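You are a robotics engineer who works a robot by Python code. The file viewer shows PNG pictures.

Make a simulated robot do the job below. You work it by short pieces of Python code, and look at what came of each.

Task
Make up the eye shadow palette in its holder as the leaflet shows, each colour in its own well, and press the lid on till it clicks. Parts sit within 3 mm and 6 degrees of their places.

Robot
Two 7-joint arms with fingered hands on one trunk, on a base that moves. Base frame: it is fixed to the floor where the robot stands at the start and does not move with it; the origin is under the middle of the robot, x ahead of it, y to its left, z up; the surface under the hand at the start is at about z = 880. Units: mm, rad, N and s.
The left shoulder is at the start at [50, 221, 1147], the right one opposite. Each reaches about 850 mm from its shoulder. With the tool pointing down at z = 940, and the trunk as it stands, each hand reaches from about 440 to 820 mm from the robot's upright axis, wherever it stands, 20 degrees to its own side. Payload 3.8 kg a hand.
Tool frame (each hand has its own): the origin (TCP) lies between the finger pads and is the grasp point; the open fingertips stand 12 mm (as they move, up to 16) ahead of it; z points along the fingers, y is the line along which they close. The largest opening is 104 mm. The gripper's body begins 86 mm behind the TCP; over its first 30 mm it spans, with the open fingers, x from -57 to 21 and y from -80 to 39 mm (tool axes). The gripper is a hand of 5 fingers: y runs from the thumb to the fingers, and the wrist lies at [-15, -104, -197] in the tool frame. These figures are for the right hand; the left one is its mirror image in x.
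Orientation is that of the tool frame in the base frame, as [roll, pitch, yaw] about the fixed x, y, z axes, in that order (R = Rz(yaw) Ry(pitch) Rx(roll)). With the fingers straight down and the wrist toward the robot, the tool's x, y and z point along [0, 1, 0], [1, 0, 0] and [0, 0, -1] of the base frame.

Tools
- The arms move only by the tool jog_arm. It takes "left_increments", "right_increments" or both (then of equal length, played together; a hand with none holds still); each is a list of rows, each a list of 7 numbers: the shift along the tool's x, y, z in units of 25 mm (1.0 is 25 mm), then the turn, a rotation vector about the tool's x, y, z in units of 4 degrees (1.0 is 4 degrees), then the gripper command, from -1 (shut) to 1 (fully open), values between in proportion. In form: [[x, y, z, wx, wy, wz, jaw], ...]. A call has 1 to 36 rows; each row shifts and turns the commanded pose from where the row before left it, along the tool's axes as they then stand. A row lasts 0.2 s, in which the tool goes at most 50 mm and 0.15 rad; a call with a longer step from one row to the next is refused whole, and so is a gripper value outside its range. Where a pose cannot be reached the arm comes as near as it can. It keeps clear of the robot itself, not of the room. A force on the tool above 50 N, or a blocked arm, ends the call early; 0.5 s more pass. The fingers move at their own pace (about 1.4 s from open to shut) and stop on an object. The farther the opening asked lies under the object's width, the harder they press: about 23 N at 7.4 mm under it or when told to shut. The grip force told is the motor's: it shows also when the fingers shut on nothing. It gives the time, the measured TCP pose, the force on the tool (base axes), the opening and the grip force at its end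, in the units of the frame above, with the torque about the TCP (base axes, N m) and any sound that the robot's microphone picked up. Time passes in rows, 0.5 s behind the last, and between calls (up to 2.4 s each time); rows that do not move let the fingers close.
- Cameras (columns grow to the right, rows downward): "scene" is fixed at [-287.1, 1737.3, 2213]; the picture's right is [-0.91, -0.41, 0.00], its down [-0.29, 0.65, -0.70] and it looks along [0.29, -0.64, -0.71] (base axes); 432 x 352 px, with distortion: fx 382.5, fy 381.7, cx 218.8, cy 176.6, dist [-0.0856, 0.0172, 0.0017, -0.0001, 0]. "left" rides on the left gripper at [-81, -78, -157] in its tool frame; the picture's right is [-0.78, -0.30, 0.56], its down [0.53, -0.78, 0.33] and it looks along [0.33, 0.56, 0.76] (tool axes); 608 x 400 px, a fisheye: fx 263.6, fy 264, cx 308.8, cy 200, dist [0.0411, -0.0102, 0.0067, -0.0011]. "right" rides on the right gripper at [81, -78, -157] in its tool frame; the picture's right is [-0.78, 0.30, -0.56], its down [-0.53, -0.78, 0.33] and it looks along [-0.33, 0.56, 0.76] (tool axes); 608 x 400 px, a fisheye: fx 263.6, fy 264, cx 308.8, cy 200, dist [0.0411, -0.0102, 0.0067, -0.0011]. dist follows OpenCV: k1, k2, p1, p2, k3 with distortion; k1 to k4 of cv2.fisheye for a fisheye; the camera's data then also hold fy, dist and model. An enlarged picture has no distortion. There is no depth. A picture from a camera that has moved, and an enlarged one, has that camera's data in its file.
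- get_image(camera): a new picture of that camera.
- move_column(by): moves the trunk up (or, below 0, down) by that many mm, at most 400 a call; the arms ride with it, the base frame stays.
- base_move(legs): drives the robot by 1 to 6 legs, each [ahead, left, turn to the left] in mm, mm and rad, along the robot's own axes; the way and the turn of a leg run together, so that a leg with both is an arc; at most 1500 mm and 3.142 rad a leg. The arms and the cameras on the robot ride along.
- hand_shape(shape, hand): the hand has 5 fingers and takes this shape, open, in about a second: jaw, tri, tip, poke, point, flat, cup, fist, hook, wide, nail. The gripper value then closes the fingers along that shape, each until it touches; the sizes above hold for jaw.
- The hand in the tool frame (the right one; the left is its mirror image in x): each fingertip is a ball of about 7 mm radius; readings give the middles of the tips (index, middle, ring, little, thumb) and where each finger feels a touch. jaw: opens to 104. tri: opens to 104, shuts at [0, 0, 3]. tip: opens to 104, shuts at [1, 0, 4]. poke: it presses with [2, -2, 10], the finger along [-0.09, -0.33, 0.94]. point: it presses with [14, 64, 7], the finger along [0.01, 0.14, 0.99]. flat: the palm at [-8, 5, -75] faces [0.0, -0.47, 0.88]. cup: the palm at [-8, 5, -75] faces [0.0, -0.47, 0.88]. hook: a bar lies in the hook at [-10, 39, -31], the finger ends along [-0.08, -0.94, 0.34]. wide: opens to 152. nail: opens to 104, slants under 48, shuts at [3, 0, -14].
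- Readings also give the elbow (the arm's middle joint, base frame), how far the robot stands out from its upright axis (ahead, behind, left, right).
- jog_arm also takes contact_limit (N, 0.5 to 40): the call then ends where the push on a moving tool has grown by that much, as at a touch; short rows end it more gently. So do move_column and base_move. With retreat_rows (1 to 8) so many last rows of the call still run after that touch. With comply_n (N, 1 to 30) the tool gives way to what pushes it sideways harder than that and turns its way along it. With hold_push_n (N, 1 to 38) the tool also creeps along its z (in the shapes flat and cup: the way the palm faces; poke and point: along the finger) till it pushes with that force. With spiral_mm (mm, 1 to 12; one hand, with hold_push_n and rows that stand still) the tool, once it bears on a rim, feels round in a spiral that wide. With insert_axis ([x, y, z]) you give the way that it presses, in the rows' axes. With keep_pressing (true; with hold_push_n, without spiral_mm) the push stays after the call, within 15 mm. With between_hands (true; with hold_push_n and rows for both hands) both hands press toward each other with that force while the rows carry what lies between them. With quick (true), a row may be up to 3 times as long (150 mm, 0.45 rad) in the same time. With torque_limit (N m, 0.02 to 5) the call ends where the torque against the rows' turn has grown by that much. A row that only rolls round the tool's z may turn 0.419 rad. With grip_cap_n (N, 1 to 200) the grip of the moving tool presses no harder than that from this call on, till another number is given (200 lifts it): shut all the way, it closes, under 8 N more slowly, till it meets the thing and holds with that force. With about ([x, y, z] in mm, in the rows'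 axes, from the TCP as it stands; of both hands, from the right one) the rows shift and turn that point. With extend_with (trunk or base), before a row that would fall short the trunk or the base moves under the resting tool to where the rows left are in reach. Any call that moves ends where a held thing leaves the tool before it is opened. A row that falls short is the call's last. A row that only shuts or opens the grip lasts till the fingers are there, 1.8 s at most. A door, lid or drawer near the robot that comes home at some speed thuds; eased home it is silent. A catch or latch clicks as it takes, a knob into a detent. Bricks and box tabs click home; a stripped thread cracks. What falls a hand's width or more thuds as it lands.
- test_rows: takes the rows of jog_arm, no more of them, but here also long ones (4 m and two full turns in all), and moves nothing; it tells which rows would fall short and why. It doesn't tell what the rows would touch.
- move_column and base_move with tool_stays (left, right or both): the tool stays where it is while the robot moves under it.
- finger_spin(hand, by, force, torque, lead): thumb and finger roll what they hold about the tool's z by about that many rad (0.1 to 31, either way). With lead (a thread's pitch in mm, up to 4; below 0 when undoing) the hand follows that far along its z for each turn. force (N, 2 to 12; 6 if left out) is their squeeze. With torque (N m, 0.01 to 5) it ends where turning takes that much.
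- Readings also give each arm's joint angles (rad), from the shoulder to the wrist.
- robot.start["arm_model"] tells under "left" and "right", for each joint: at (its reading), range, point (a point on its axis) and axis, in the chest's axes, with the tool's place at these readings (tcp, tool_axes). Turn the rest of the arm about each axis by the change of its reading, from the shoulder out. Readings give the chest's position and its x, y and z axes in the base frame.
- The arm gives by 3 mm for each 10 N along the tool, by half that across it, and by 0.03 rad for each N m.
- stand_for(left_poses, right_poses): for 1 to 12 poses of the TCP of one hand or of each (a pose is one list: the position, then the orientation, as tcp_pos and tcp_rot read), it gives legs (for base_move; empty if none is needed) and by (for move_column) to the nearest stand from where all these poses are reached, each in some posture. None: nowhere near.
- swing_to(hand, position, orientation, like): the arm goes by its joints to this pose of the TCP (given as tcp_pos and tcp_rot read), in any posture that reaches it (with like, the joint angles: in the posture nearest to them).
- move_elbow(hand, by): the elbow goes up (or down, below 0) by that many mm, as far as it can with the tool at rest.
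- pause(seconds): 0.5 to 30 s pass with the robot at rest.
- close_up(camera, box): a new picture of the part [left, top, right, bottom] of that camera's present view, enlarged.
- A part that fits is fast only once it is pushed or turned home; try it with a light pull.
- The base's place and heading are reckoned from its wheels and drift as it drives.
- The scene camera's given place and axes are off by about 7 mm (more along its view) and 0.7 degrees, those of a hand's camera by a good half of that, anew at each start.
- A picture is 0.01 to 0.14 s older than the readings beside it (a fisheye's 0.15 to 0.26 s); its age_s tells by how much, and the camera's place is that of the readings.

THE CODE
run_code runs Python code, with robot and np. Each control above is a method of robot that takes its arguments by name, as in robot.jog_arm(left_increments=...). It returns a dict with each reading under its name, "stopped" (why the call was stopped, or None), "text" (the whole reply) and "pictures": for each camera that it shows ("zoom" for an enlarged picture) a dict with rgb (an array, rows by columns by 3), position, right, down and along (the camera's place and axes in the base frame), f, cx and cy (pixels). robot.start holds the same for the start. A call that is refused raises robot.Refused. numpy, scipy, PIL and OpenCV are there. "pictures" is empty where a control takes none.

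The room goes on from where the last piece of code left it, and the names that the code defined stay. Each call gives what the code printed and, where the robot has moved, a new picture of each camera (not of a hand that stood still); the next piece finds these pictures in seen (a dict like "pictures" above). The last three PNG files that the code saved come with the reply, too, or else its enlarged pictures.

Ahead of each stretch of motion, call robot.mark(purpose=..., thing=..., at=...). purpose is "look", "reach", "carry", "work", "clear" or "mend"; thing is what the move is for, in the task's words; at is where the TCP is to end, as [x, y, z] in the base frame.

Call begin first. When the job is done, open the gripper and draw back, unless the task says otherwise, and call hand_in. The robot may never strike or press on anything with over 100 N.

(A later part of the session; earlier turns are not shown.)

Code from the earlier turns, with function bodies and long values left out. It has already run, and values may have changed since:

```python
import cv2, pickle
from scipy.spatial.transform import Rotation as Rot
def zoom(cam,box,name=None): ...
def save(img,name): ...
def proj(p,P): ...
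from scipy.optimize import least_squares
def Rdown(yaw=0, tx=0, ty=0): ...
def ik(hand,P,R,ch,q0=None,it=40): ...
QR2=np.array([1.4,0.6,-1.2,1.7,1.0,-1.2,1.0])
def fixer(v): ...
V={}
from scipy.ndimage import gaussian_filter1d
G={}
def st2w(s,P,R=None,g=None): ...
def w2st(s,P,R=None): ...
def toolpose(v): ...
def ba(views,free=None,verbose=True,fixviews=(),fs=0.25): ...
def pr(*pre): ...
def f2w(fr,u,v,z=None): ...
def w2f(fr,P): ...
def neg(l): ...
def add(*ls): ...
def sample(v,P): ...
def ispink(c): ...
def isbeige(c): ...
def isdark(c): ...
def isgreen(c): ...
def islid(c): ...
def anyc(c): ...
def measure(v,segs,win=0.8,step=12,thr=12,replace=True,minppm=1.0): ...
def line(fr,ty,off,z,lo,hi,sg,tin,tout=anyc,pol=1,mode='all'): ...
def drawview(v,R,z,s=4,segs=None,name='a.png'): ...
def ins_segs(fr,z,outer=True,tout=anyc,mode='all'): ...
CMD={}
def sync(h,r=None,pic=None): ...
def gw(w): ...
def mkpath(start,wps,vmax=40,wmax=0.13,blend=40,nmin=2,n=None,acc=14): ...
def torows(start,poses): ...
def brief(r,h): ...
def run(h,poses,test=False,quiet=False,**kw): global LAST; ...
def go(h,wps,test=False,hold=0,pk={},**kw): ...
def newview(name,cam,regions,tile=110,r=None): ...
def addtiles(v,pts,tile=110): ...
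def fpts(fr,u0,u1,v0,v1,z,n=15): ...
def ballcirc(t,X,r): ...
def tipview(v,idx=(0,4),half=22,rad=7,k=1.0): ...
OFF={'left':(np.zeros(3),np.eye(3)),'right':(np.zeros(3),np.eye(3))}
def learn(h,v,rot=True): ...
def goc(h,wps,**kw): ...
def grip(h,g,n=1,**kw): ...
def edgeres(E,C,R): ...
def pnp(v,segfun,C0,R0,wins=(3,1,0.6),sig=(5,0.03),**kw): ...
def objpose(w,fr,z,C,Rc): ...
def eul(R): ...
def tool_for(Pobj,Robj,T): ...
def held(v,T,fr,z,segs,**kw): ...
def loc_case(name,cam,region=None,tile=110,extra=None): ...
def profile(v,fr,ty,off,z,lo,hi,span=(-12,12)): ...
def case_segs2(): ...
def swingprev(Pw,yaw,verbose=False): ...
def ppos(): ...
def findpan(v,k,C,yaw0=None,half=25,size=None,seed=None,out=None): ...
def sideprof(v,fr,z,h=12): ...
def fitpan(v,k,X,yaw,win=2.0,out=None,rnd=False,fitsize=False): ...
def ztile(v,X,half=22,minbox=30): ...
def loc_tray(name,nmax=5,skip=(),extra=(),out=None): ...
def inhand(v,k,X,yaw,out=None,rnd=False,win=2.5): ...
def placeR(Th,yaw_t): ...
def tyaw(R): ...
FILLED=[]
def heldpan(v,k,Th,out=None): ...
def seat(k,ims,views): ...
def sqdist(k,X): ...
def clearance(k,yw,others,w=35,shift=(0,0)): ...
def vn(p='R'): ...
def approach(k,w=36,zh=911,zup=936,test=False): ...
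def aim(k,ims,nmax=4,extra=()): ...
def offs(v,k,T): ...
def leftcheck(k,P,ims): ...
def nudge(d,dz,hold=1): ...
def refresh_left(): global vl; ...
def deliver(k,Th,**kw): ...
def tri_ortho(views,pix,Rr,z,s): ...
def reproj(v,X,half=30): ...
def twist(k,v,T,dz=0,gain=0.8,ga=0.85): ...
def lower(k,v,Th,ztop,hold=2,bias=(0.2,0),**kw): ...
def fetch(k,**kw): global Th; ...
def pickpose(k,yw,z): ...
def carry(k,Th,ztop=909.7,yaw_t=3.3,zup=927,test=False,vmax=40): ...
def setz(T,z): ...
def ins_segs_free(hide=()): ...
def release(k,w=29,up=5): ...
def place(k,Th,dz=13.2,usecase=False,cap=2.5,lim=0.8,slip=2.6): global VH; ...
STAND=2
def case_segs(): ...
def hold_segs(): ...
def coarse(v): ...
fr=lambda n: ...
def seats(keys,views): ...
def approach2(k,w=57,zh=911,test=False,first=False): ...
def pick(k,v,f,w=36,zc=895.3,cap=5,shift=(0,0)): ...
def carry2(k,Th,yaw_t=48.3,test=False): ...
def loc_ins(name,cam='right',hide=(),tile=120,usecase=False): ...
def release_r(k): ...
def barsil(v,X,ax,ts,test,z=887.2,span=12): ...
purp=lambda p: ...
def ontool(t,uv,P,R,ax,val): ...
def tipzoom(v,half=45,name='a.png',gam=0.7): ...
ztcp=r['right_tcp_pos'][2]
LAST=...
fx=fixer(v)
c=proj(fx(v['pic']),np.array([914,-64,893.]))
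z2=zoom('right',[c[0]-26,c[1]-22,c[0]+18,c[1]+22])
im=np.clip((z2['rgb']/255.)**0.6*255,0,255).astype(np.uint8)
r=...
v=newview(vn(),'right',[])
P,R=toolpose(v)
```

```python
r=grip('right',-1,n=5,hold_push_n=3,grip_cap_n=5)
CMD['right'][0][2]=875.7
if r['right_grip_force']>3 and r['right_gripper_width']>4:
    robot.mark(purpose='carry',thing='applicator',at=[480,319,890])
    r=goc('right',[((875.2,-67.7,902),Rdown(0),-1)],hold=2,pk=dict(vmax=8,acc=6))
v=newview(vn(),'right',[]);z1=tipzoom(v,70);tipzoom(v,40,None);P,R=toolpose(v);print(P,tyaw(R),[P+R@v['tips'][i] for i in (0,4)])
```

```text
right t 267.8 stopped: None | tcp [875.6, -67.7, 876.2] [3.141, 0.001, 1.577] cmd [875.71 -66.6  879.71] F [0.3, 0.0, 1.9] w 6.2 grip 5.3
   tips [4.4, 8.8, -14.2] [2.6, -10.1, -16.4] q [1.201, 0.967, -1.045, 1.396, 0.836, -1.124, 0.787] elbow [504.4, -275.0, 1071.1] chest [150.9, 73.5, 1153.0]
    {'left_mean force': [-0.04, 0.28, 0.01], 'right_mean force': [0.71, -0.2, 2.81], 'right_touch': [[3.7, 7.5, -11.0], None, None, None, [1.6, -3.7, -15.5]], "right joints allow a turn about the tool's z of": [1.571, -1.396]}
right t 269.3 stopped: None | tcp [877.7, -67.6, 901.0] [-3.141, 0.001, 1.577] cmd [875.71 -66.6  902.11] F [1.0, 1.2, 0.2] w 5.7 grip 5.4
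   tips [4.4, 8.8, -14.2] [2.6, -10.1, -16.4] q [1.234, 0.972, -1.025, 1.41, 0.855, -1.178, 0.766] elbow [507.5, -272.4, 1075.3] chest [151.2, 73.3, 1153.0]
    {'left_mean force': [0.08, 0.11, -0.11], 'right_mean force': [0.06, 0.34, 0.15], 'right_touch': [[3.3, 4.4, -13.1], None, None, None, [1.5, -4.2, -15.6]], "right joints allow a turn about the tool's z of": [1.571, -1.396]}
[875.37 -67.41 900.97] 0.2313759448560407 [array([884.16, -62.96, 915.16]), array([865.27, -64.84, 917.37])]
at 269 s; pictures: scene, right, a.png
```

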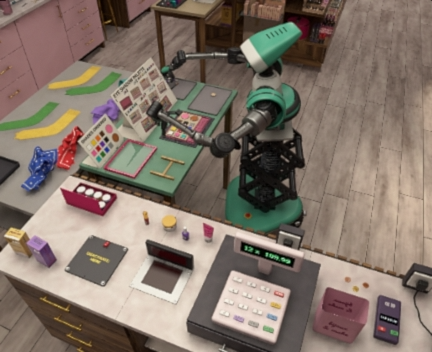

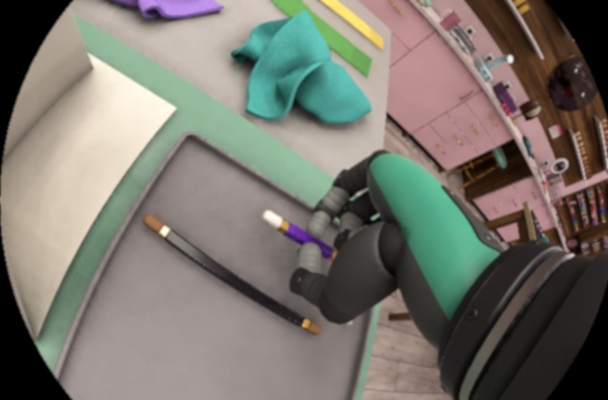

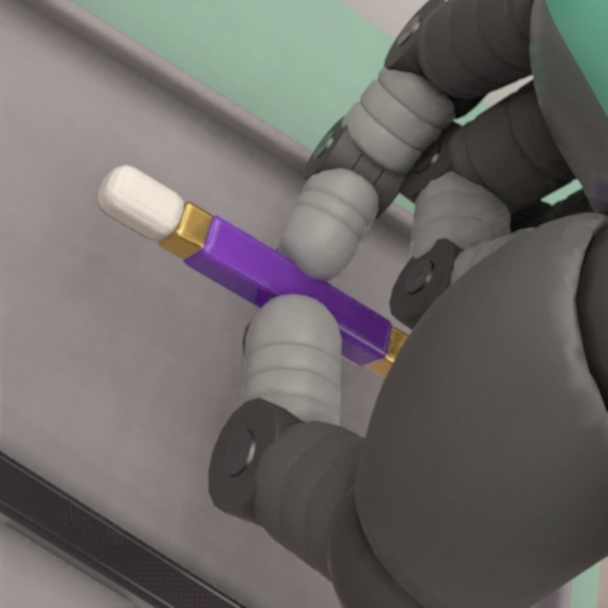

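```python
VH=v
BAR={'app':dict(a=3.72,r=0.7,Lp=19.7,Lg=24.8,L=37.7,sa=3.45,sr=2.2),
     'brush':dict(a=3.72,r=0.7,Lp=56.6,Lg=61.7,L=74.7,sa=3.45,sr=2.2)}
def chrom(p): return p/(p.sum(-1,keepdims=True)+15)
def c_purple(c): return c[2]>c[1]*1.55 and c[0]>c[1]*1.1
def c_gold(c): return c[0]>c[2]*1.55 and c[1]>c[2]*1.25
def c_white(c): return c.min()>110 and c.max()/c.min()<1.35
def c_black(c): return c.max()<62
def c_brown(c): return c[0]>c[2]*1.45 and c[1]>c[2]*1.05 and c[0]>50
def baredges(v,kind,X,Rb,win,skip=()):
    """Rb columns: axis, lateral, up. returns list of (type,ray dir,sign,t,point)"""
    B=BAR[kind];C=v['C'];c=Rb.T@(C-X);out=[]
    d=-c[1:]/np.linalg.norm(c[1:]);n=np.array([-d[1],d[0]])
    body=c_purple if kind=='app' else c_black;spon=c_white if kind=='app' else c_brown
    ss=np.arange(-win-1.0,win+1.0,0.05)
    def scan(Pb,tin,tout=None):
        Pw=X+Pb@Rb.T;im,ppm=sample(v,Pw)
        if im is None: return None
        pf=gaussian_filter1d(im.mean(0),2.5,axis=0);g=np.linalg.norm(np.gradient(pf,0.05,axis=0),axis=1)/1.73
        js=[j for j in range(16,len(g)-16) if g[j]>14 and g[j]>=g[j-1] and g[j]>g[j+1] and tin(pf[j-12]) and (tout(pf[j+14]) if tout else (not tin(pf[j+14]) or (tin is c_white and pf[j+14].mean()<pf[j-12].mean()-25)))]
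        if not js: return None
        j=max(js,key=lambda j:g[j]);p=Pw[Pw.shape[0]//2,j];return p
    segs=[(t,body,B['a'],B['r'],0) for t in np.arange(-B['Lp']+2,B['Lp']-1.5,2.5 if kind=='app' else 5)]
    for s in (1,-1):
        segs+=[(s*(B['Lp']+B['Lg'])/2,c_gold,B['a'],B['r'],0)]
        segs+=[(s*t,spon,B['sa'],B['sr'],1) for t in np.arange(B['Lg']+3,B['L']-3,1.7)]
    for t,tin,a,r,ty in segs:
        for s in (1,-1):
            if any(lo<t<hi and sd in(0,s) for lo,hi,sd in skip): continue
            ns=n*s;e=np.sign(ns)*(a-r)+ns*r
            Pb=np.stack(np.broadcast_arrays(t+np.linspace(-.7,.7,5)[:,None],e[0]+ns[0]*ss[None,:],e[1]+ns[1]*ss[None,:]),-1)
            p=scan(Pb,tin)
            if p is not None: out.append((ty,(p-C)/np.linalg.norm(p-C),s,t,p))
    for s in (1,-1):
        if any(lo<s*B['Lp']<hi and sd==0 for lo,hi,sd in skip): continue
        for y in (-1.8,0,1.8):
            Pb=np.stack(np.broadcast_arrays(s*(B['Lp']+ss[None,:]),y+np.linspace(-.6,.6,5)[:,None],B['a']),-1)
            p=scan(Pb,body if kind=='app' else (lambda c:not c_gold(c)),c_gold)
            if p is not None: out.append((2,(p-C)/np.linalg.norm(p-C),s,s*B['Lp'],p))
    return out
def barres(C,E,kind,X,Rb,B=None):
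    B=B or BAR[kind];c=Rb.T@(C-X);out=[]
    for ty,dw,s,t,p in E:
        d=Rb.T@dw
        if ty<2:
            a,r=(B['a'],B['r']) if ty==0 else (B['sa'],B['sr'])
            dd=d[1:]/np.linalg.norm(d[1:]);ns=np.array([-dd[1],dd[0]])*s
            out.append(ns@c[1:]-((a-r)*np.abs(ns).sum()+r))
        else: out.append((s*(c[0]+d[0]*(B['a']-c[2])/d[2])-B['Lp'])*abs(d[2])/np.hypot(d[0],d[2]))
    return np.array(out)
def bardraw(v,kind,X,Rb,E,pad=12):
    B=BAR[kind];fx=fixer(v);s=8 if kind=='app' else 5
    ts=np.arange(-B['L']-pad,B['L']+pad,1/s);ys=np.arange(-14,14,1/s)
    Pw=X+ts[None,::-1,None]*Rb[:,0]+ys[:,None,None]*Rb[:,1]
    out=np.zeros(Pw.shape,np.uint8);best=np.zeros(Pw.shape[:2])
    for t in v['tiles']:
        t=fx(t);uv=proj(t,Pw).astype(np.float32);H,W=t['rgb'].shape[:2]
        m=np.minimum(np.minimum(uv[...,0],W-1-uv[...,0]),np.minimum(uv[...,1],H-1-uv[...,1]))
        sc=np.where((m>0.5)&(((Pw-t['position'])@t['along'])>0),1e-3 if t.get('model') else t['f'],0);k=sc>best
        if k.any(): im=cv2.remap(t['rgb'],uv[...,0],uv[...,1],cv2.INTER_CUBIC);out[k]=im[k];best[k]=sc[k]
    out=np.clip((out/255.)**0.75*255,0,255).astype(np.uint8);c=Rb.T@(v['C']-X)
    def px(pb):
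        q=c+(pb-c)*c[2]/(c[2]-pb[2]);return (int((ts[-1]-q[0])*s*16),int((q[1]+14)*s*16))
    a=B['a']-0.3
    for y in (-a,a):
        for z in (-a,a): cv2.line(out,px(np.array([-B['L'],y,z])),px(np.array([B['L'],y,z])),(0,255,0) if z>0 else (255,255,0),1,cv2.LINE_AA,4)
    for t in (-B['L'],-B['Lp'],B['Lp'],B['L']): cv2.line(out,px(np.array([t,-a,B['a']])),px(np.array([t,a,B['a']])),(0,255,0),1,cv2.LINE_AA,4)
    for e in E: cv2.circle(out,px(Rb.T@(e[4]-X)),28,(255,0,0),-1,cv2.LINE_AA,4)
    return out
def Rbar(yaw,pitch=0,roll=0):
    return Rot.from_euler('z',90+yaw,degrees=True).as_matrix()@Rot.from_euler('YX',[pitch,roll],degrees=True).as_matrix()
def barang(Rb):
    y,p,r=Rot.from_matrix(Rb).as_euler('ZYX',degrees=True);return np.array([y-90,p,r])
def fitbar(views,kind,X,Rb,sigp=(3,3,3),sigr=(5,5,5),wins=(2.5,1.0,0.6),skips=None,name='a.png',extra=None):
    """sigp: along, lateral, up ; sigr deg: roll, pitch, yaw"""
    X0=np.array(X,float);R0=Rb;x=np.zeros(6);skips=skips or [()]*len(views)
    un=lambda x:(X0+R0@x[:3],R0@Rot.from_rotvec(np.radians(x[3:])).as_matrix())
    for wn in wins:
        Es=[baredges(v,kind,*un(x),wn,sk) for v,sk in zip(views,skips)]
        def res(x,fs):
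            r=np.concatenate([barres(v['C'],E,kind,*un(x)) for v,E in zip(views,Es)]+[np.zeros(0)])
            r=np.sign(r)*fs*np.sqrt(np.log1p((r/fs)**2))
            return np.r_[r/0.15,x[:3]/sigp,x[3:]/sigr,extra(*un(x)) if extra else []]
        for fs in (wn/2,0.15): S=least_squares(res,x,args=(fs,));x=S.x
    X,Rb=un(x);sd=np.sqrt(np.diag(np.linalg.inv(S.jac.T@S.jac)))
    print('bar',X,'yaw/pitch/roll',barang(Rb),'sd',sd,[(len(E),round(float(np.median(np.abs(barres(v['C'],E,kind,X,Rb)))),3) if E else None) for v,E in zip(views,Es)])
    if name: save(np.vstack([bardraw(v,kind,X,Rb,E) for v,E in zip(views,Es)]),name)
    return X,Rb,Es
ks=list(V.keys())[-5:];print(ks)
for k,X,nm in[('R83',(882.1,-65.1,887.0),'a.png'),('R85',(875.9,-65.1,887.0),'b.png')]:
    Xf,Rf,Es=fitbar([V[k]],'app',X,Rbar(0),sigp=(3,3,0.05),sigr=(0.05,0.05,5),name=nm)
    rr=barres(V[k]['C'],Es[0],'app',Xf,Rf);print([(e[0],e[2],round(e[3]),round(q,2)) for e,q in zip(Es[0],rr)])
```

```text
['R82', 'R83', 'R84', 'R85', 'R86']
bar [881.87 -64.03 887.  ] yaw/pitch/roll [-0.26 -0.    0.  ] sd [0.08 0.06 0.05 0.05 0.05 0.22] [(39, 0.139)]
[(0, 1, -18, np.float64(-0.17)), (0, -1, -18, np.float64(-0.03)), (0, -1, -15, np.float64(-0.06)), (0, -1, -13, np.float64(0.2)), (0, -1, -10, np.float64(-0.08)), (0, -1, -8, np.float64(0.19)), (0, -1, -5, np.float64(0.16)), (0, -1, -3, np.float64(0.18)), (0, 1, 0, np.float64(0.59)), (0, -1, 0, np.float64(0.2)), (0, 1, 2, np.float64(0.57)), (0, -1, 2, np.float64(0.17)), (0, 1, 5, np.float64(0.05)), (0, -1, 5, np.float64(-0.06)), (0, 1, 7, np.float64(0.58)), (0, -1, 7, np.float64(0.01)), (0, 1, 10, np.float64(0.06)), (0, -1, 10, np.float64(-0.07)), (0, 1, 12, np.float64(0.09)), (0, -1, 12, np.float64(-0.05)), (0, 1, 15, np.float64(0.07)), (0, -1, 15, np.float64(-0.03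)), (0, 1, 17, np.float64(0.1)), (0, -1, 17, np.float64(-0.06)), (0, 1, 22, np.float64(-0.39)), (0, -1, 22, np.float64(-0.47)), (1, -1, 28, np.float64(0.42)), (1, -1, 30, np.float64(0.38)), (1, -1, 31, np.float64(0.4)), (1, -1, 33, np.float64(0.36)), (1, -1, 35, np.float64(0.37)), (0, 1, -22, np.float64(-0.53)), (0, -1, -22, np.float64(-0.72)), (2, 1, 20, np.float64(-0.06)), (2, 1, 20, np.float64(-0.14)), (2, 1, 20, np.float64(0.02)), (2, -1, -20, np.float64(-0.12)), (2, -1, -20, np.float64(-0.0)), (2, -1, -20, np.float64(-0.06))]
bar [875.7  -64.45 886.99] yaw/pitch/roll [-0.91 -0.01 -0.  ] sd [0.09 0.06 0.05 0.05 0.05 0.14] [(38, 0.134)]
[(0, 1, -18, np.float64(-0.13)), (0, -1, -18, np.float64(-0.02)), (0, 1, -15, np.float64(0.01)), (0, -1, -15, np.float64(-0.06)), (0, -1, -13, np.float64(-0.06)), (0, -1, -10, np.float64(0.24)), (0, -1, -8, np.float64(0.19)), (0, -1, -5, np.float64(0.15)), (0, 1, 0, np.float64(-0.1)), (0, -1, 0, np.float64(0.35)), (0, 1, 2, np.float64(0.6)), (0, -1, 2, np.float64(0.0)), (0, 1, 5, np.float64(0.59)), (0, 1, 7, np.float64(0.69)), (0, -1, 7, np.float64(0.01)), (0, 1, 10, np.float64(0.74)), (0, -1, 10, np.float64(-0.04)), (0, 1, 12, np.float64(0.74)), (0, -1, 12, np.float64(-0.24)), (0, 1, 15, np.float64(0.74)), (0, -1, 15, np.float64(-0.29)), (0, 1, 17, np.float64(0.73)), (0, -1, 17, np.float64(-0.28)), (0, 1, 22, np.float64(-0.17)), (0, -1, 22, np.float64(-0.73)), (1, -1, 28, np.float64(0.07)), (1, -1, 30, np.float64(0.08)), (1, -1, 31, np.float64(0.03)), (1, -1, 33, np.float64(0.03)), (1, -1, 35, np.float64(-0.02)), (0, 1, -22, np.float64(-0.63)), (0, -1, -22, np.float64(-0.22)), (2, 1, 20, np.float64(-0.09)), (2, 1, 20, np.float64(-0.13)), (2, 1, 20, np.float64(-0.04)), (2, -1, -20, np.float64(-0.09)), (2, -1, -20, np.float64(-0.09)), (2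, -1, -20, np.float64(-0.09))]
at 269 s; pictures: a.png, b.png
```

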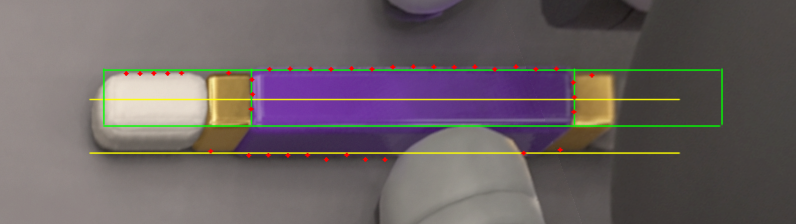

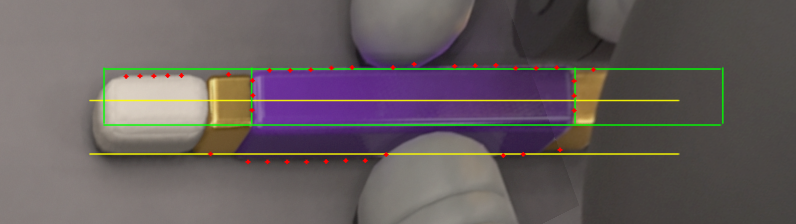

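```python
for B in BAR.values(): B.update(a=3.78,r=0.7,ga=3.35,sa=3.65,sr=2.2);B['Lp']-=0.08
def baredges(v,kind,X,Rb,win,skip=()):
    B=BAR[kind];C=v['C'];c=Rb.T@(C-X);out=[]
    d=-c[1:]/np.linalg.norm(c[1:]);n=np.array([-d[1],d[0]])
    body=c_purple if kind=='app' else c_black;spon=c_white if kind=='app' else c_brown
    ss=np.arange(-win-1.0,win+1.0,0.05)
    def scan(Pb,tin,tout=None):
        Pw=X+Pb@Rb.T;im,ppm=sample(v,Pw)
        if im is None: return None
        pf=gaussian_filter1d(im.mean(0),max(3,16/ppm),axis=0);g=np.linalg.norm(np.gradient(pf,0.05,axis=0),axis=1)/1.73
        js=[j for j in range(17,len(g)-17) if g[j]>14 and g[j]>=g[j-1] and g[j]>g[j+1] and tin(pf[j-16]) and (tout(pf[j+16]) if tout else (not tin(pf[j+16]) or (tin is c_white and pf[j+16].mean()<pf[j-16].mean()-25)))]
        if not js: return None
        j=max(js,key=lambda j:g[j])
        if tin is c_purple and tout is None:   # half-way point of the colour change
            s=pf[:,2]-pf[:,1];a,b=s[max(j-22,0)],s[min(j+22,len(s)-1)]
            k=[i for i in range(j-14,j+14) if s[i]>=(a+b)/2>s[i+1]]
            if not k: return None
            j=k[-1]
        return Pw[Pw.shape[0]//2,j]
    segs=[(t,body,B['a'],B['r'],0) for t in np.arange(-B['Lp']+2,B['Lp']-1.5,2.5 if kind=='app' else 5)]
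    for s in (1,-1):
        segs+=[(s*((B['Lp']+B['Lg'])/2+dt),c_gold,B['ga'],B['r'],3) for dt in(0,1.2)]
        segs+=[(s*t,spon,B['sa'],B['sr'],1) for t in np.arange(B['Lg']+3,B['L']-3,1.7)]
    for t,tin,a,r,ty in segs:
        for s in (1,-1):
            if any(lo<t<hi and sd in(0,s) for lo,hi,sd in skip): continue
            ns=n*s;e=np.sign(ns)*(a-r)+ns*r
            Pb=np.stack(np.broadcast_arrays(t+np.linspace(-.7,.7,5)[:,None],e[0]+ns[0]*ss[None,:],e[1]+ns[1]*ss[None,:]),-1)
            p=scan(Pb,tin)
            if p is not None: out.append((ty,(p-C)/np.linalg.norm(p-C),s,t,p))
    for s in (1,-1):
        if any(lo<s*B['Lp']<hi and sd==0 for lo,hi,sd in skip): continue
        for y in (-1.8,0,1.8):
            Pb=np.stack(np.broadcast_arrays(s*(B['Lp']+ss[None,:]),y+np.linspace(-.6,.6,5)[:,None],B['a']),-1)
            p=scan(Pb,body if kind=='app' else (lambda c:not c_gold(c)),c_gold)
            if p is not None: out.append((2,(p-C)/np.linalg.norm(p-C),s,s*B['Lp'],p))
    return out
def barres(C,E,kind,X,Rb,B=None):
    B=B or BAR[kind];c=Rb.T@(C-X);out=[]
    for ty,dw,s,t,p in E:
        d=Rb.T@dw
        if ty!=2:
            a,r=(B['a'],B['r']) if ty==0 else (B['sa'],B['sr']) if ty==1 else (B['ga'],B['r'])
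            dd=d[1:]/np.linalg.norm(d[1:]);ns=np.array([-dd[1],dd[0]])*s
            out.append(ns@c[1:]-((a-r)*np.abs(ns).sum()+r))
        else: out.append((s*(c[0]+d[0]*(B['a']-c[2])/d[2])-B['Lp'])*abs(d[2])/np.hypot(d[0],d[2]))
    return np.array(out)
def resum(v,E,kind,X,Rb):
    rr=barres(v['C'],E,kind,X,Rb);print({(ty,s):(int(np.sum([e[0]==ty and e[2]==s for e in E])),round(float(np.median([q for e,q in zip(E,rr) if e[0]==ty and e[2]==s])),2)) for ty,s in sorted(set((e[0],e[2]) for e in E))})
for k,X,nm in[('R0',(881.4,-65.1,887.0),None),('R82',(882.1,-65.1,887.0),None),('R83',(882.1,-64.1,887.0),'a.png'),('R85',(875.9,-64.5,887.0),None)]:
    Xf,Rf,Es=fitbar([V[k]],'app',X,Rbar(0),sigp=(3,3,0.05),sigr=(0.05,0.05,5),name=nm);resum(V[k],Es[0],'app',Xf,Rf)
P,R=toolpose(VH);X0=P+R@[3.3,-0.4,-10.6]
Xf,Rf,Es=fitbar([VH],'app',X0,Rbar(0),sigp=(3,0.5,2),sigr=(5,3,5),name='b.png');resum(VH,Es[0],'app',Xf,Rf)
print(R.T@(Xf-P))
```

```text
bar [881.48 -64.99 887.  ] yaw/pitch/roll [-0.17  0.    0.  ] sd [0.07 0.07 0.05 0.05 0.05 0.12] [(46, 0.085)]
{(0, -1): (15, -0.21), (0, 1): (7, -0.09), (1, -1): (10, 0.03), (2, -1): (3, 0.04), (2, 1): (3, 0.06), (3, -1): (4, 0.08), (3, 1): (4, -0.08)}
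bar [882.15 -64.4  887.  ] yaw/pitch/roll [-0.25 -0.   -0.  ] sd [0.1  0.04 0.05 0.05 0.05 0.14] [(39, 0.056)]
{(0, -1): (12, -0.11), (0, 1): (13, -0.04), (1, -1): (7, 0.16), (2, 1): (3, 0.0), (3, -1): (2, -0.37), (3, 1): (2, 0.02)}
bar [881.8  -63.99 887.  ] yaw/pitch/roll [-0.45  0.   -0.  ] sd [0.08 0.05 0.05 0.05 0.05 0.13] [(43, 0.096)]
{(0, -1): (15, -0.1), (0, 1): (9, -0.1), (1, -1): (5, 0.1), (2, -1): (3, 0.04), (2, 1): (3, 0.0), (3, -1): (4, -0.2), (3, 1): (4, -0.03)}
bar [875.64 -64.4  887.  ] yaw/pitch/roll [-0.37 -0.   -0.  ] sd [0.08 0.05 0.05 0.05 0.05 0.12] [(41, 0.077)]
{(0, -1): (13, -0.15), (0, 1): (9, -0.05), (1, -1): (5, 0.04), (2, -1): (3, -0.01), (2, 1): (3, -0.03), (3, -1): (4, -0.1), (3, 1): (4, 0.0)}
bar [875.02 -63.41 912.37] yaw/pitch/roll [ 1.23 -0.35 -1.92] sd [0.43 0.42 0.78 1.63 0.72 0.39] [(42, 0.072)]
{(0, -1): (15, -0.04), (0, 1): (8, -0.01), (1, -1): (5, 0.1), (2, -1): (3, 0.02), (2, 1): (3, -0.01), (3, -1): (4, 0.18), (3, 1): (4, 0.09)}
[  3.99  -0.34 -11.41]
at 269 s; pictures: a.png, b.png
```

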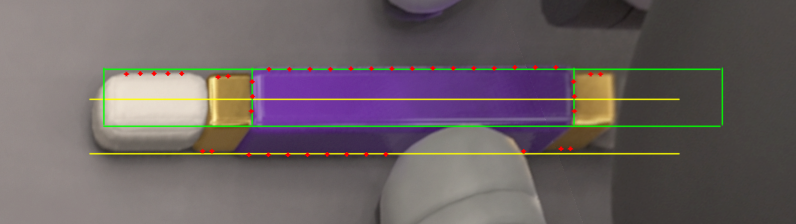

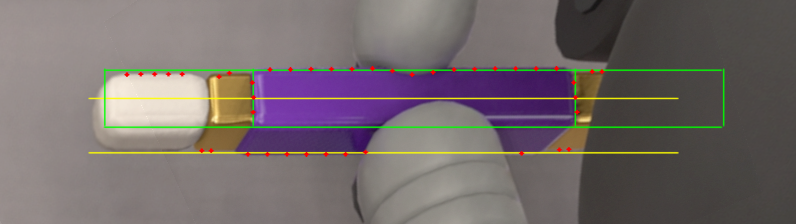

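```python
Xt=np.array([3.8,-0.3,-11.1]);Rt=R.T@Rbar(1.15)
def slotpose(u,vv,z,Xt,Rt,du=0):
    X=f2w('case',u+du,vv,z);Rb=Rbar(np.degrees(G['case_a']));Rr=Rb@Rt.T;return np.array(X).ravel()-Rr@Xt,Rr
Ph,Rh=slotpose(-71.54,-53.04,904.5,Xt,Rt);print(Ph,tyaw(Rh))
Pl,Rl=slotpose(-71.54,53.04,899,Xt,Rt)
OFF['right']=(np.array([-0.5,1.2,0.1]),np.eye(3))
wps=[((850,-62,925),Rdown(0),-1),((670,30,930),Rdown(1),-1),(Ph+[4,-6,28],Rh,-1),(Ph,Rh,-1)]
goc('right',wps,test=True)
goc('right',wps+[(Ph-[0,0,6],Rh,-1),(Pl,Rl,-1)],test=True)
ch=(np.array(LAST['chest position']),np.array(LAST['chest axes']).T)
for Pp in (Ph,Pl):
    for tx in (0,8):
        q,e,mg,el=ik('right',w2st(STAND,Pp,Rh)[0],Rdown(2.3,tx),ch,QR2);print(q,round(e,2),mg,el)
```

```text
[486.4  209.56 893.4 ] 2.3992482744015344
16 every row is in reach
right fingertips at the last pose, as now bent (base frame): [[496.0, 211.0, 907.0], [486.0, 199.0, 950.0], [482.0, 182.0, 957.0], [483.0, 170.0, 963.0], [477.0, 209.0, 909.0]]
19 every row is in reach
right fingertips at the last pose, as now bent (base frame): [[490.0, 317.0, 902.0], [479.0, 304.0, 945.0], [476.0, 287.0, 952.0], [476.0, 275.0, 958.0], [471.0, 315.0, 904.0]]
[ 2.06  0.23 -1.99  2.19  1.15 -1.52  2.32] 0.0 [0.91 0.63 0.57 0.32 1.71 0.49 0.68] [ 538.33  -63.32 1235.5 ]
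[ 1.95  0.34 -1.89  2.15  1.19 -1.52  2.17] 0.0 [1.02 0.74 0.67 0.36 1.67 0.49 0.84] [ 550.26  -90.68 1206.25]
[ 1.9  -0.05 -1.88  1.79  1.15 -1.58  2.19] 0.03 [1.06 0.35 0.68 0.73 1.71 0.43 0.81] [ 518.54   18.02 1194.56]
[ 1.85  0.01 -1.82  1.75  1.22 -1.54  2.09] 0.0 [1.11 0.42 0.74 0.76 1.65 0.47 0.92] [ 528.57    2.11 1181.79]
at 269 s; pictures: scene
```

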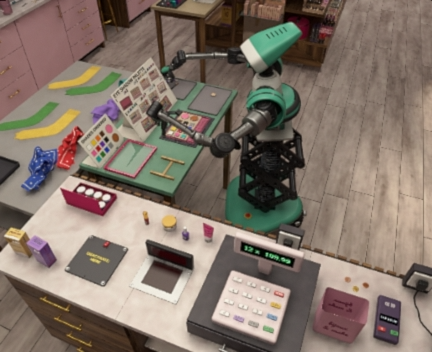

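```python
robot.mark(purpose='carry',thing='applicator',at=[486,210,888])
r=goc('right',wps,hold=2,pk=dict(vmax=36,acc=10))
v=loc_ins(vn(),hide=FILLED) if False else None
print(r.get('right_touch'))
z=zoom('right',[230,150,390,310]);save(z['rgb'],'a.png')
robot.get_image(camera='left')
```

```text
right t 274.1 stopped: None | tcp [487.9, 208.1, 893.4] [-3.139, 0.003, 1.615] cmd [487.28 209.45 893.5 ] F [0.6, 0.1, 0.6] w 5.7 grip 5.0
   tips [4.4, 8.8, -14.2] [2.6, -10.1, -16.4] q [1.543, 0.36, -1.635, 2.197, 0.812, -1.901, 2.058] elbow [554.1, -95.8, 1099.4] chest [151.1, 73.4, 1153.4]
    {'left_mean force': [0.04, -0.09, -0.08], 'right_mean force': [-0.11, -0.1, -0.09], 'right_touch': [[4.0, 4.3, -14.2], None, None, None, [3.0, -4.5, -15.1]], "right joints allow a turn about the tool's z of": [0.873, -4.887]}
[[4.0, 4.3, -14.2], None, None, None, [3.0, -4.5, -15.1]]
at 274 s; pictures: scene, right, a.png
```

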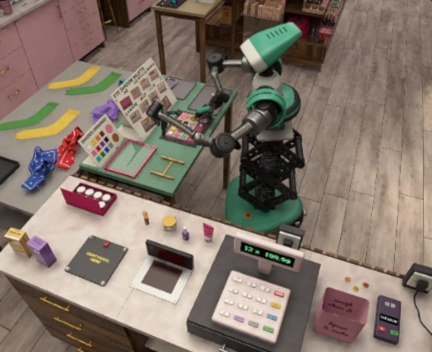

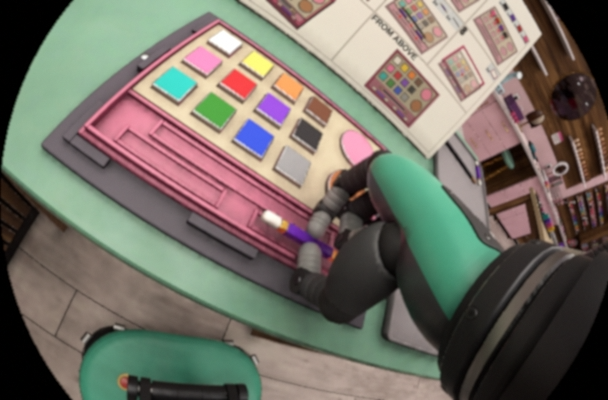

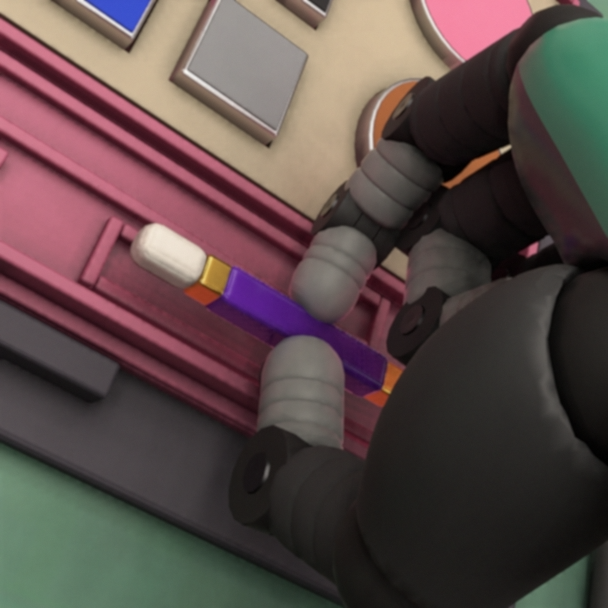

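```python
import inspect
v=loc_ins(vn(),hide=FILLED);tipzoom(v,70,None);tipzoom(v,42,None)
P,R=toolpose(v);print('tool',P,tyaw(R));learn('right',v)
vl2=loc_ins(vn('L'),cam='left',hide=FILLED)
X0=P+R@Xt
c=proj(fixer(vl2)(vl2['pic']),X0);print(c,vl2['C'])
for hh in (45,26):
    z=zoom('left',[c[0]-hh,c[1]-hh,c[0]+hh,c[1]+hh]);vl2['tiles'].append(z)
save(z['rgb'],'c.png')
Xf,Rf,Es=fitbar([v,vl2],'app',X0,R@Rt,sigp=(2,0.7,1.5),sigr=(4,2,3),name='b.png')
for w,E in zip([v,vl2],Es): resum(w,E,'app',Xf,Rf)
print('tool frame',R.T@(Xf-P),'case',w2f('case',Xf),barang(Rf)[0]-np.degrees(G['case_a']))
drawview(v,(440,600,170,410),891.8,4,segs=case_segs2(),name='a.png');
```

```text
loc 212 across 49 0.062 [-0.06  0.1  -0.37] [ 0.14 -0.   -0.03]
tool [486.37 209.97 892.56] 2.37741564717728
right cmd-actual [-0.47  0.79  0.94] [-0.02 -0.11  0.02]
loc 195 across 51 0.041 [0.03 0.56 0.15] [-0.01  0.11 -0.  ]
[389.88  74.97] [ 425.98  567.98 1215.97]
bar [486.3  213.9  903.19] yaw/pitch/roll [ 3.29  0.32 -0.56] sd [0.11 0.05 0.11 0.83 0.21 0.11] [(41, 0.058), (39, 0.104)]
{(0, -1): (15, -0.0), (0, 1): (7, 0.01), (1, -1): (5, 0.1), (2, -1): (3, 0.04), (2, 1): (3, 0.05), (3, -1): (4, -0.06), (3, 1): (4, 0.18)}
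{(0, -1): (13, -0.0), (0, 1): (7, -0.14), (1, -1): (5, -0.0), (1, 1): (4, -0.09), (2, -1): (3, -0.04), (2, 1): (3, -0.1), (3, -1): (4, -0.33)}
tool frame [  3.93   0.06 -10.63] case [-71.16 -52.52] -0.02442839234002836
at 274 s; pictures: c.png, b.png, a.png
```

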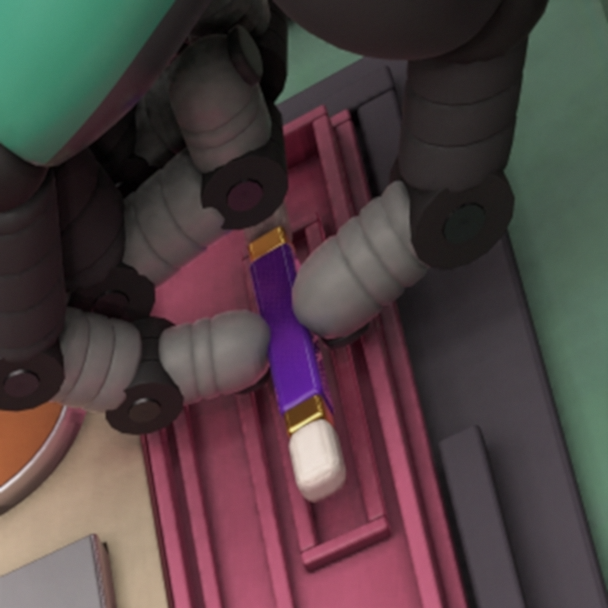

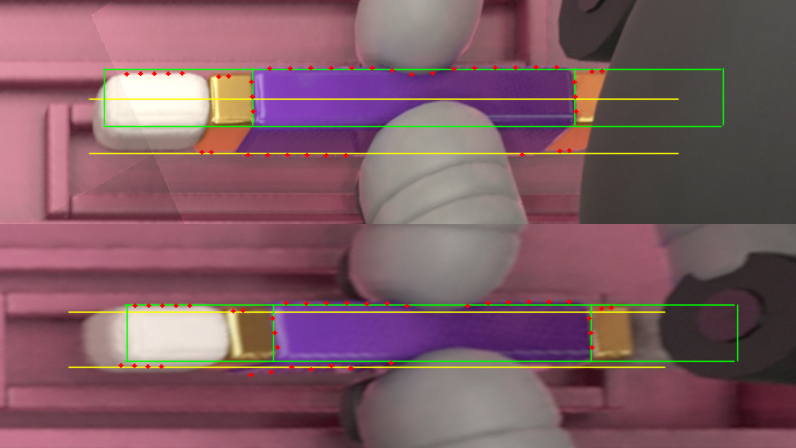

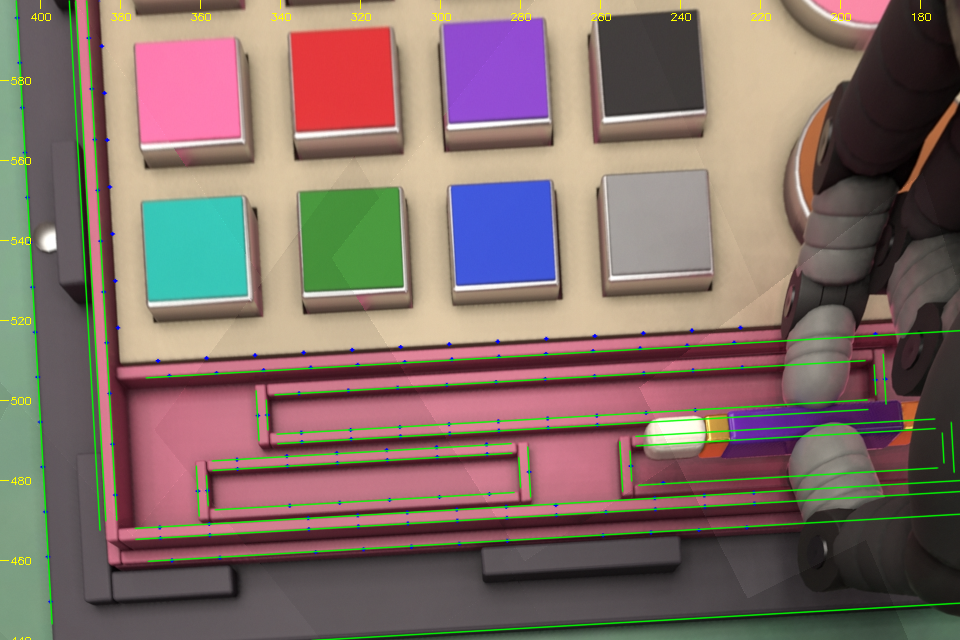

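```python
def cdelta(du,dv,dz=0):
    a=G['case_a'];return np.array([du*np.cos(a)-dv*np.sin(a),du*np.sin(a)+dv*np.cos(a),dz])
def relmove(h,d,g=None,rot=None,about=None,**kw):
    P,R=st2w(STAND,CMD[h][0],CMD[h][1]);Rn=R;Pn=P+np.array(d,float)
    if rot is not None:
        Q=Rot.from_rotvec(np.radians(rot)).as_matrix();Rn=Q@R
        if about is not None: o=R@np.array(about,float);Pn=Pn+o-Q@o
    return go(h,[(Pn,Rn,CMD[h][2] if g is None else g)],**kw)
def barlook(kind,Xt,Rt,sigp=(1.5,0.7,1.0),sigr=(3,1.5,2),half=(70,42),lh=(26,),skips=None):
    v=loc_ins(vn(),hide=FILLED)
    for hh in half: tipzoom(v,hh,None)
    P,R=toolpose(v);X0=P+R@Xt
    w=dict(vl2);w['tiles']=[robot.get_image(camera='left')['pictures']['left']] if False else [];c=proj(fixer(vl2)(vl2['pic']),X0)
    for hh in lh: z=zoom('left',[c[0]-hh,c[1]-hh,c[0]+hh,c[1]+hh]);w['tiles'].append(z)
    save(z['rgb'],'c.png')
    Xf,Rf,Es=fitbar([v,w],kind,X0,R@Rt,sigp=sigp,sigr=sigr,name='b.png',skips=skips)
    print('tool',P,'bar in tool',R.T@(Xf-P),'case',w2f('case',Xf),'z',round(Xf[2],2),'dyaw',round(barang(Rf)[0]-np.degrees(G['case_a']),2))
    return v,w,Xf,Rf
Xt=R.T@(Xf-P);Rt=R.T@Rf
r=relmove('right',cdelta(-0.5,-0.45,-4.0),hold=2,pk=dict(n=3),contact_limit=2,grip_cap_n=2.5)
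v,w,Xf,Rf=barlook('app',Xt,Rt)
```

```text
right t 275.5 stopped: stopped in row 4 (right hand): the force on the tool changed by as much as was asked; the commanded pose now lies on the row's line, as far along as the tool got | tcp [487.8, 207.0, 890.4] [-3.139, 0.003, 1.615] cmd [486.81 208.97 889.5 ] F [-0.1, 0.8, 1.3] w 4.8 grip 2.0
   tips [2.9, 9.1, -13.3] [3.1, -11.7, -14.8] q [1.614, 0.353, -1.691, 2.199, 0.862, -1.855, 2.105] elbow [554.6, -90.1, 1114.8] chest [151.6, 74.2, 1152.2]
    {'right_touch': [[3.0, 4.1, -13.7], None, None, None, [3.4, -6.7, -10.5]], "right joints allow a turn about the tool's z of": [0.873, -4.887]}
STOPPED stopped in row 4 (right hand): the force on the tool changed by as much as was asked; the commanded pose now lies on the row's line, as far along as the tool got
loc 208 across 47 0.054 [-0.64 -0.07 -0.25] [ 0.09  0.03 -0.07]
bar [485.62 212.47 899.65] yaw/pitch/roll [3.7  0.92 1.24] sd [0.11 0.06 0.13 1.   0.26 0.12] [(40, 0.096), (41, 0.187)]
tool [485.71 208.87 889.81] bar in tool [ 3.58  0.03 -9.84] case [-71.92 -53.91] z 899.65 dyaw 0.38
at 275 s; pictures: scene, c.png, b.png
```

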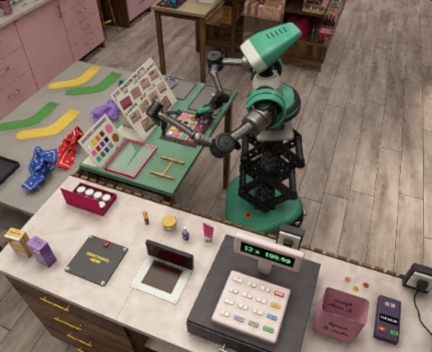

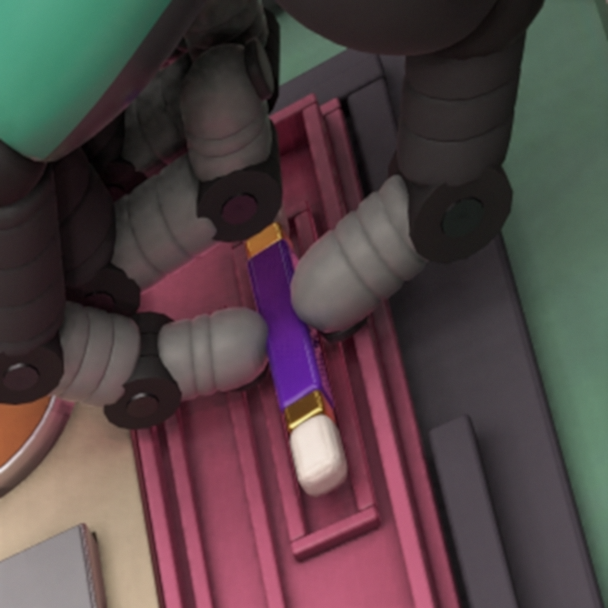

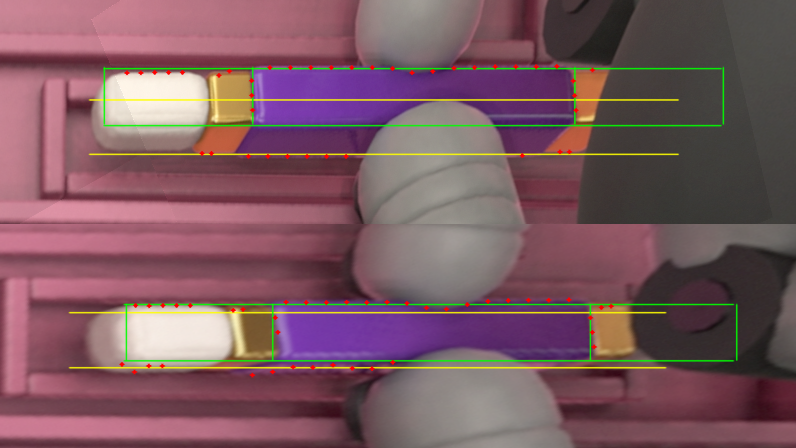

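```python
r=robot.pause(seconds=0.5);LAST=r;brief(r,'right')
def barlook(kind,Xt,Rt,sigp=(1.5,0.7,1.0),sigr=(3,1.5,2),half=(70,42),lh=(26,),skips=None):
    v=loc_ins(vn(),hide=FILLED)
    for hh in half: tipzoom(v,hh,None)
    P,R=toolpose(v);X0=P+R@Xt
    w=loc_ins(vn('L'),cam='left',hide=FILLED);c=proj(fixer(w)(w['pic']),X0)
    for hh in lh: z=zoom('left',[c[0]-hh,c[1]-hh,c[0]+hh,c[1]+hh]);w['tiles'].append(z)
    save(z['rgb'],'c.png')
    Xf,Rf,Es=fitbar([v,w],kind,X0,R@Rt,sigp=sigp,sigr=sigr,name='b.png',skips=skips)
    print('tool',P,'bar in tool',R.T@(Xf-P),'case',w2f('case',Xf),'z',round(Xf[2],2),'dyaw',round(barang(Rf)[0]-np.degrees(G['case_a']),2))
    return v,w,Xf,Rf
v,w,Xf,Rf=barlook('app',Xt,Rt)
```

```text
right t 276.0 stopped: None | tcp [487.8, 207.0, 890.4] [-3.139, 0.003, 1.615] cmd [487.8 207.  890.4] F [0.1, 0.2, 2.0] w 4.8 grip 2.8
   tips [2.9, 9.1, -13.3] [3.1, -11.7, -14.8] q [1.614, 0.353, -1.691, 2.199, 0.862, -1.855, 2.105] elbow [554.6, -90.1, 1114.8] chest [151.6, 74.2, 1152.2]
    {'left_mean force': [0.02, 0.06, -0.02], 'right_mean force': [0.14, 0.31, 1.72], 'right_touch': [[3.4, 3.6, -13.9], None, None, None, [3.1, -8.0, -11.2]]}
loc 207 across 47 0.051 [-0.71 -0.05 -0.18] [ 0.1  -0.   -0.05]
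loc 192 across 49 0.04 [0.13 0.63 0.17] [-0.01  0.12 -0.01]
bar [485.44 212.7  899.96] yaw/pitch/roll [3.76 0.66 1.43] sd [0.11 0.05 0.12 0.9  0.22 0.11] [(41, 0.085), (41, 0.165)]
tool [485.75 208.9  889.9 ] bar in tool [  3.79  -0.18 -10.06] case [-72.08 -53.67] z 899.96 dyaw 0.45
at 276 s; pictures: scene, c.png, b.png
```

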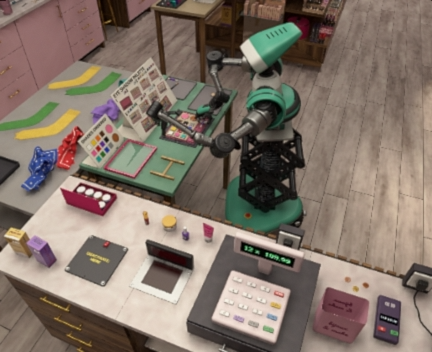

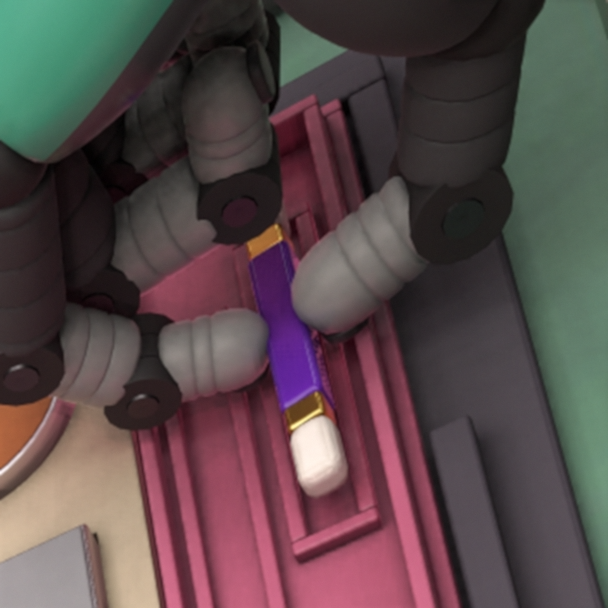

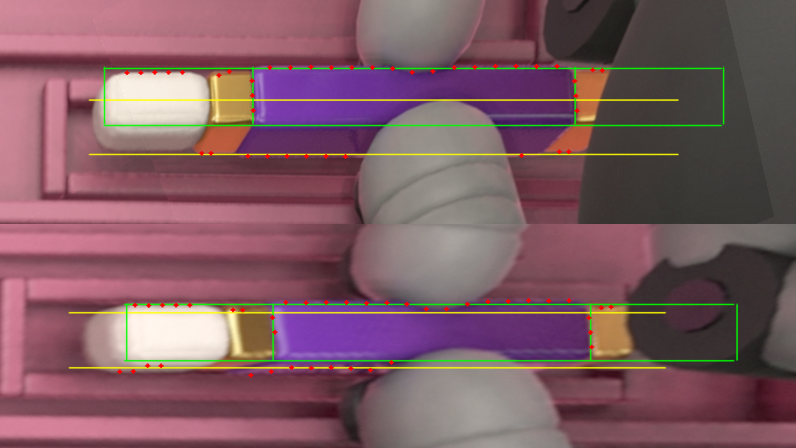

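```python
P,R=toolpose(v);Xt=R.T@(Xf-P);Rt=R.T@Rf
r=relmove('right',cdelta(0.5,0.6,0.9),rot=[0,0,-0.35],about=Xt,hold=2,pk=dict(n=1))
v,w,Xf,Rf=barlook('app',Xt,Rt)
```

```text
right t 276.6 stopped: None | tcp [488.0, 207.5, 890.5] [-3.14, 0.002, 1.606] cmd [488.24 207.63 891.3 ] F [-0.1, -0.3, -0.2] w 4.1 grip 2.5
   tips [2.9, 9.1, -13.3] [3.1, -11.7, -14.8] q [1.637, 0.347, -1.707, 2.194, 0.883, -1.843, 2.124] elbow [555.2, -87.4, 1121.6] chest [150.1, 73.0, 1153.3]
    {'left_mean force': [0.06, -0.1, -0.26], 'right_mean force': [-0.15, 0.21, -0.54], 'right_touch': [[3.0, 4.7, -13.6], None, None, None, [2.8, -3.6, -14.2]], "right joints allow a turn about the tool's z of": [0.873, -4.887]}
loc 212 across 48 0.067 [-0.46  0.15  0.75] [0.13 0.04 0.02]
loc 193 across 50 0.04 [0.45 0.53 0.59] [-0.01  0.11 -0.02]
bar [486.01 212.83 900.69] yaw/pitch/roll [3.12 0.52 1.18] sd [0.11 0.05 0.12 0.84 0.23 0.12] [(42, 0.06), (43, 0.143)]
tool [486.31 209.14 890.99] bar in tool [ 3.7 -0.2 -9.7] case [-71.51 -53.57] z 900.69 dyaw -0.19
at 277 s; pictures: scene, c.png, b.png
```

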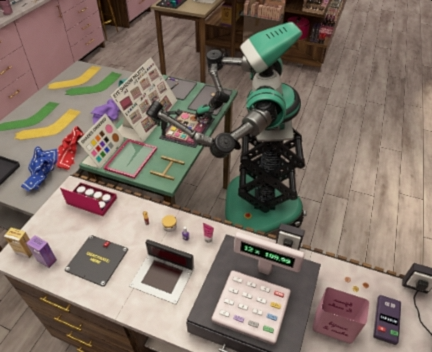

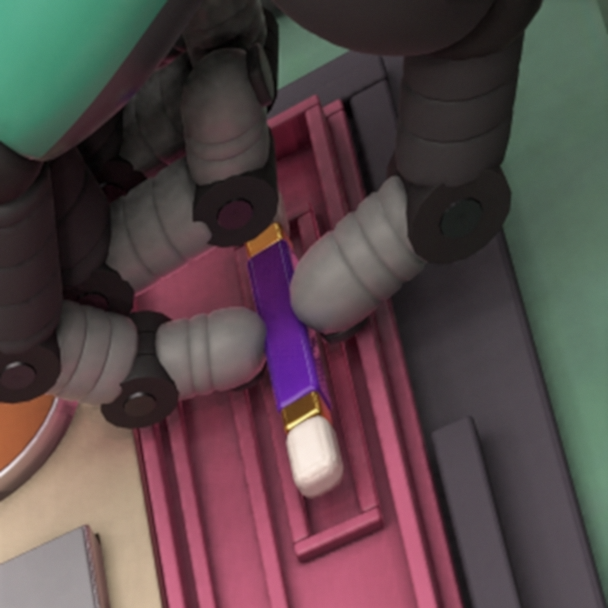

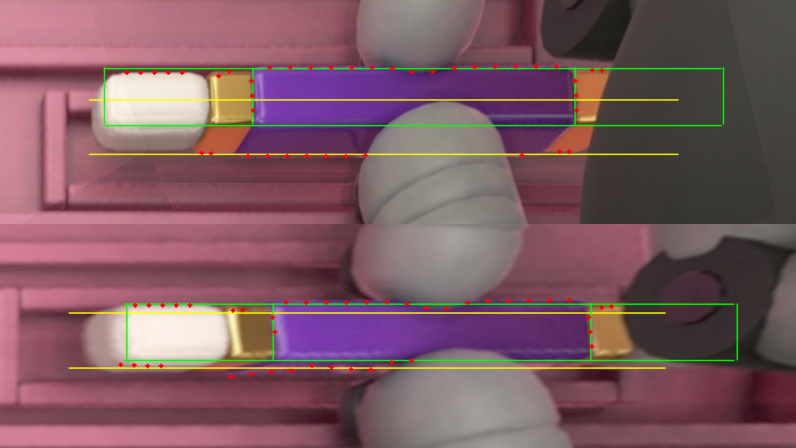

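```python
robot.mark(purpose='clear',thing='applicator',at=[486,209,891])
r=grip('right',gw(13),n=4)
Xs=np.array(f2w('case',-71.57,-53.04,892.95)).ravel();Rs=Rbar(np.degrees(G['case_a']))
P,R=toolpose(v)
v,w,Xf,Rf=barlook('app',R.T@(Xs-P),R.T@Rs,sigp=(2,2,2),sigr=(6,3,3))
```

```text
right t 278.2 stopped: None | tcp [488.0, 207.5, 890.5] [-3.14, 0.002, 1.606] cmd [488.24 207.63 891.3 ] F [1.0, 0.5, 0.7] w 12.8 grip 0.0
   tips [2.1, 14.2, -13.2] [1.6, -14.5, -14.7] q [1.637, 0.347, -1.707, 2.194, 0.883, -1.843, 2.124] elbow [555.2, -87.4, 1121.6] chest [150.2, 73.0, 1153.3]
    {'left_mean force': [-0.13, -0.12, -0.1], 'right_mean force': [-0.22, -0.03, -0.07], "right joints allow a turn about the tool's z of": [0.873, -4.887]}
loc 216 across 47 0.064 [-0.65  0.3   0.58] [ 0.06  0.07 -0.03]
loc 197 across 51 0.04 [0.14 0.65 0.09] [-0.02  0.12 -0.01]
bar [486.16 213.2  892.77] yaw/pitch/roll [ 3.29  0.03 -4.06] sd [0.11 0.04 0.11 0.57 0.24 0.1 ] [(42, 0.057), (47, 0.1)]
tool [486.01 209.03 890.92] bar in tool [ 4.17  0.28 -1.85] case [-71.34 -53.21] z 892.77 dyaw -0.03
at 278 s; pictures: scene, right, c.png, b.png
```

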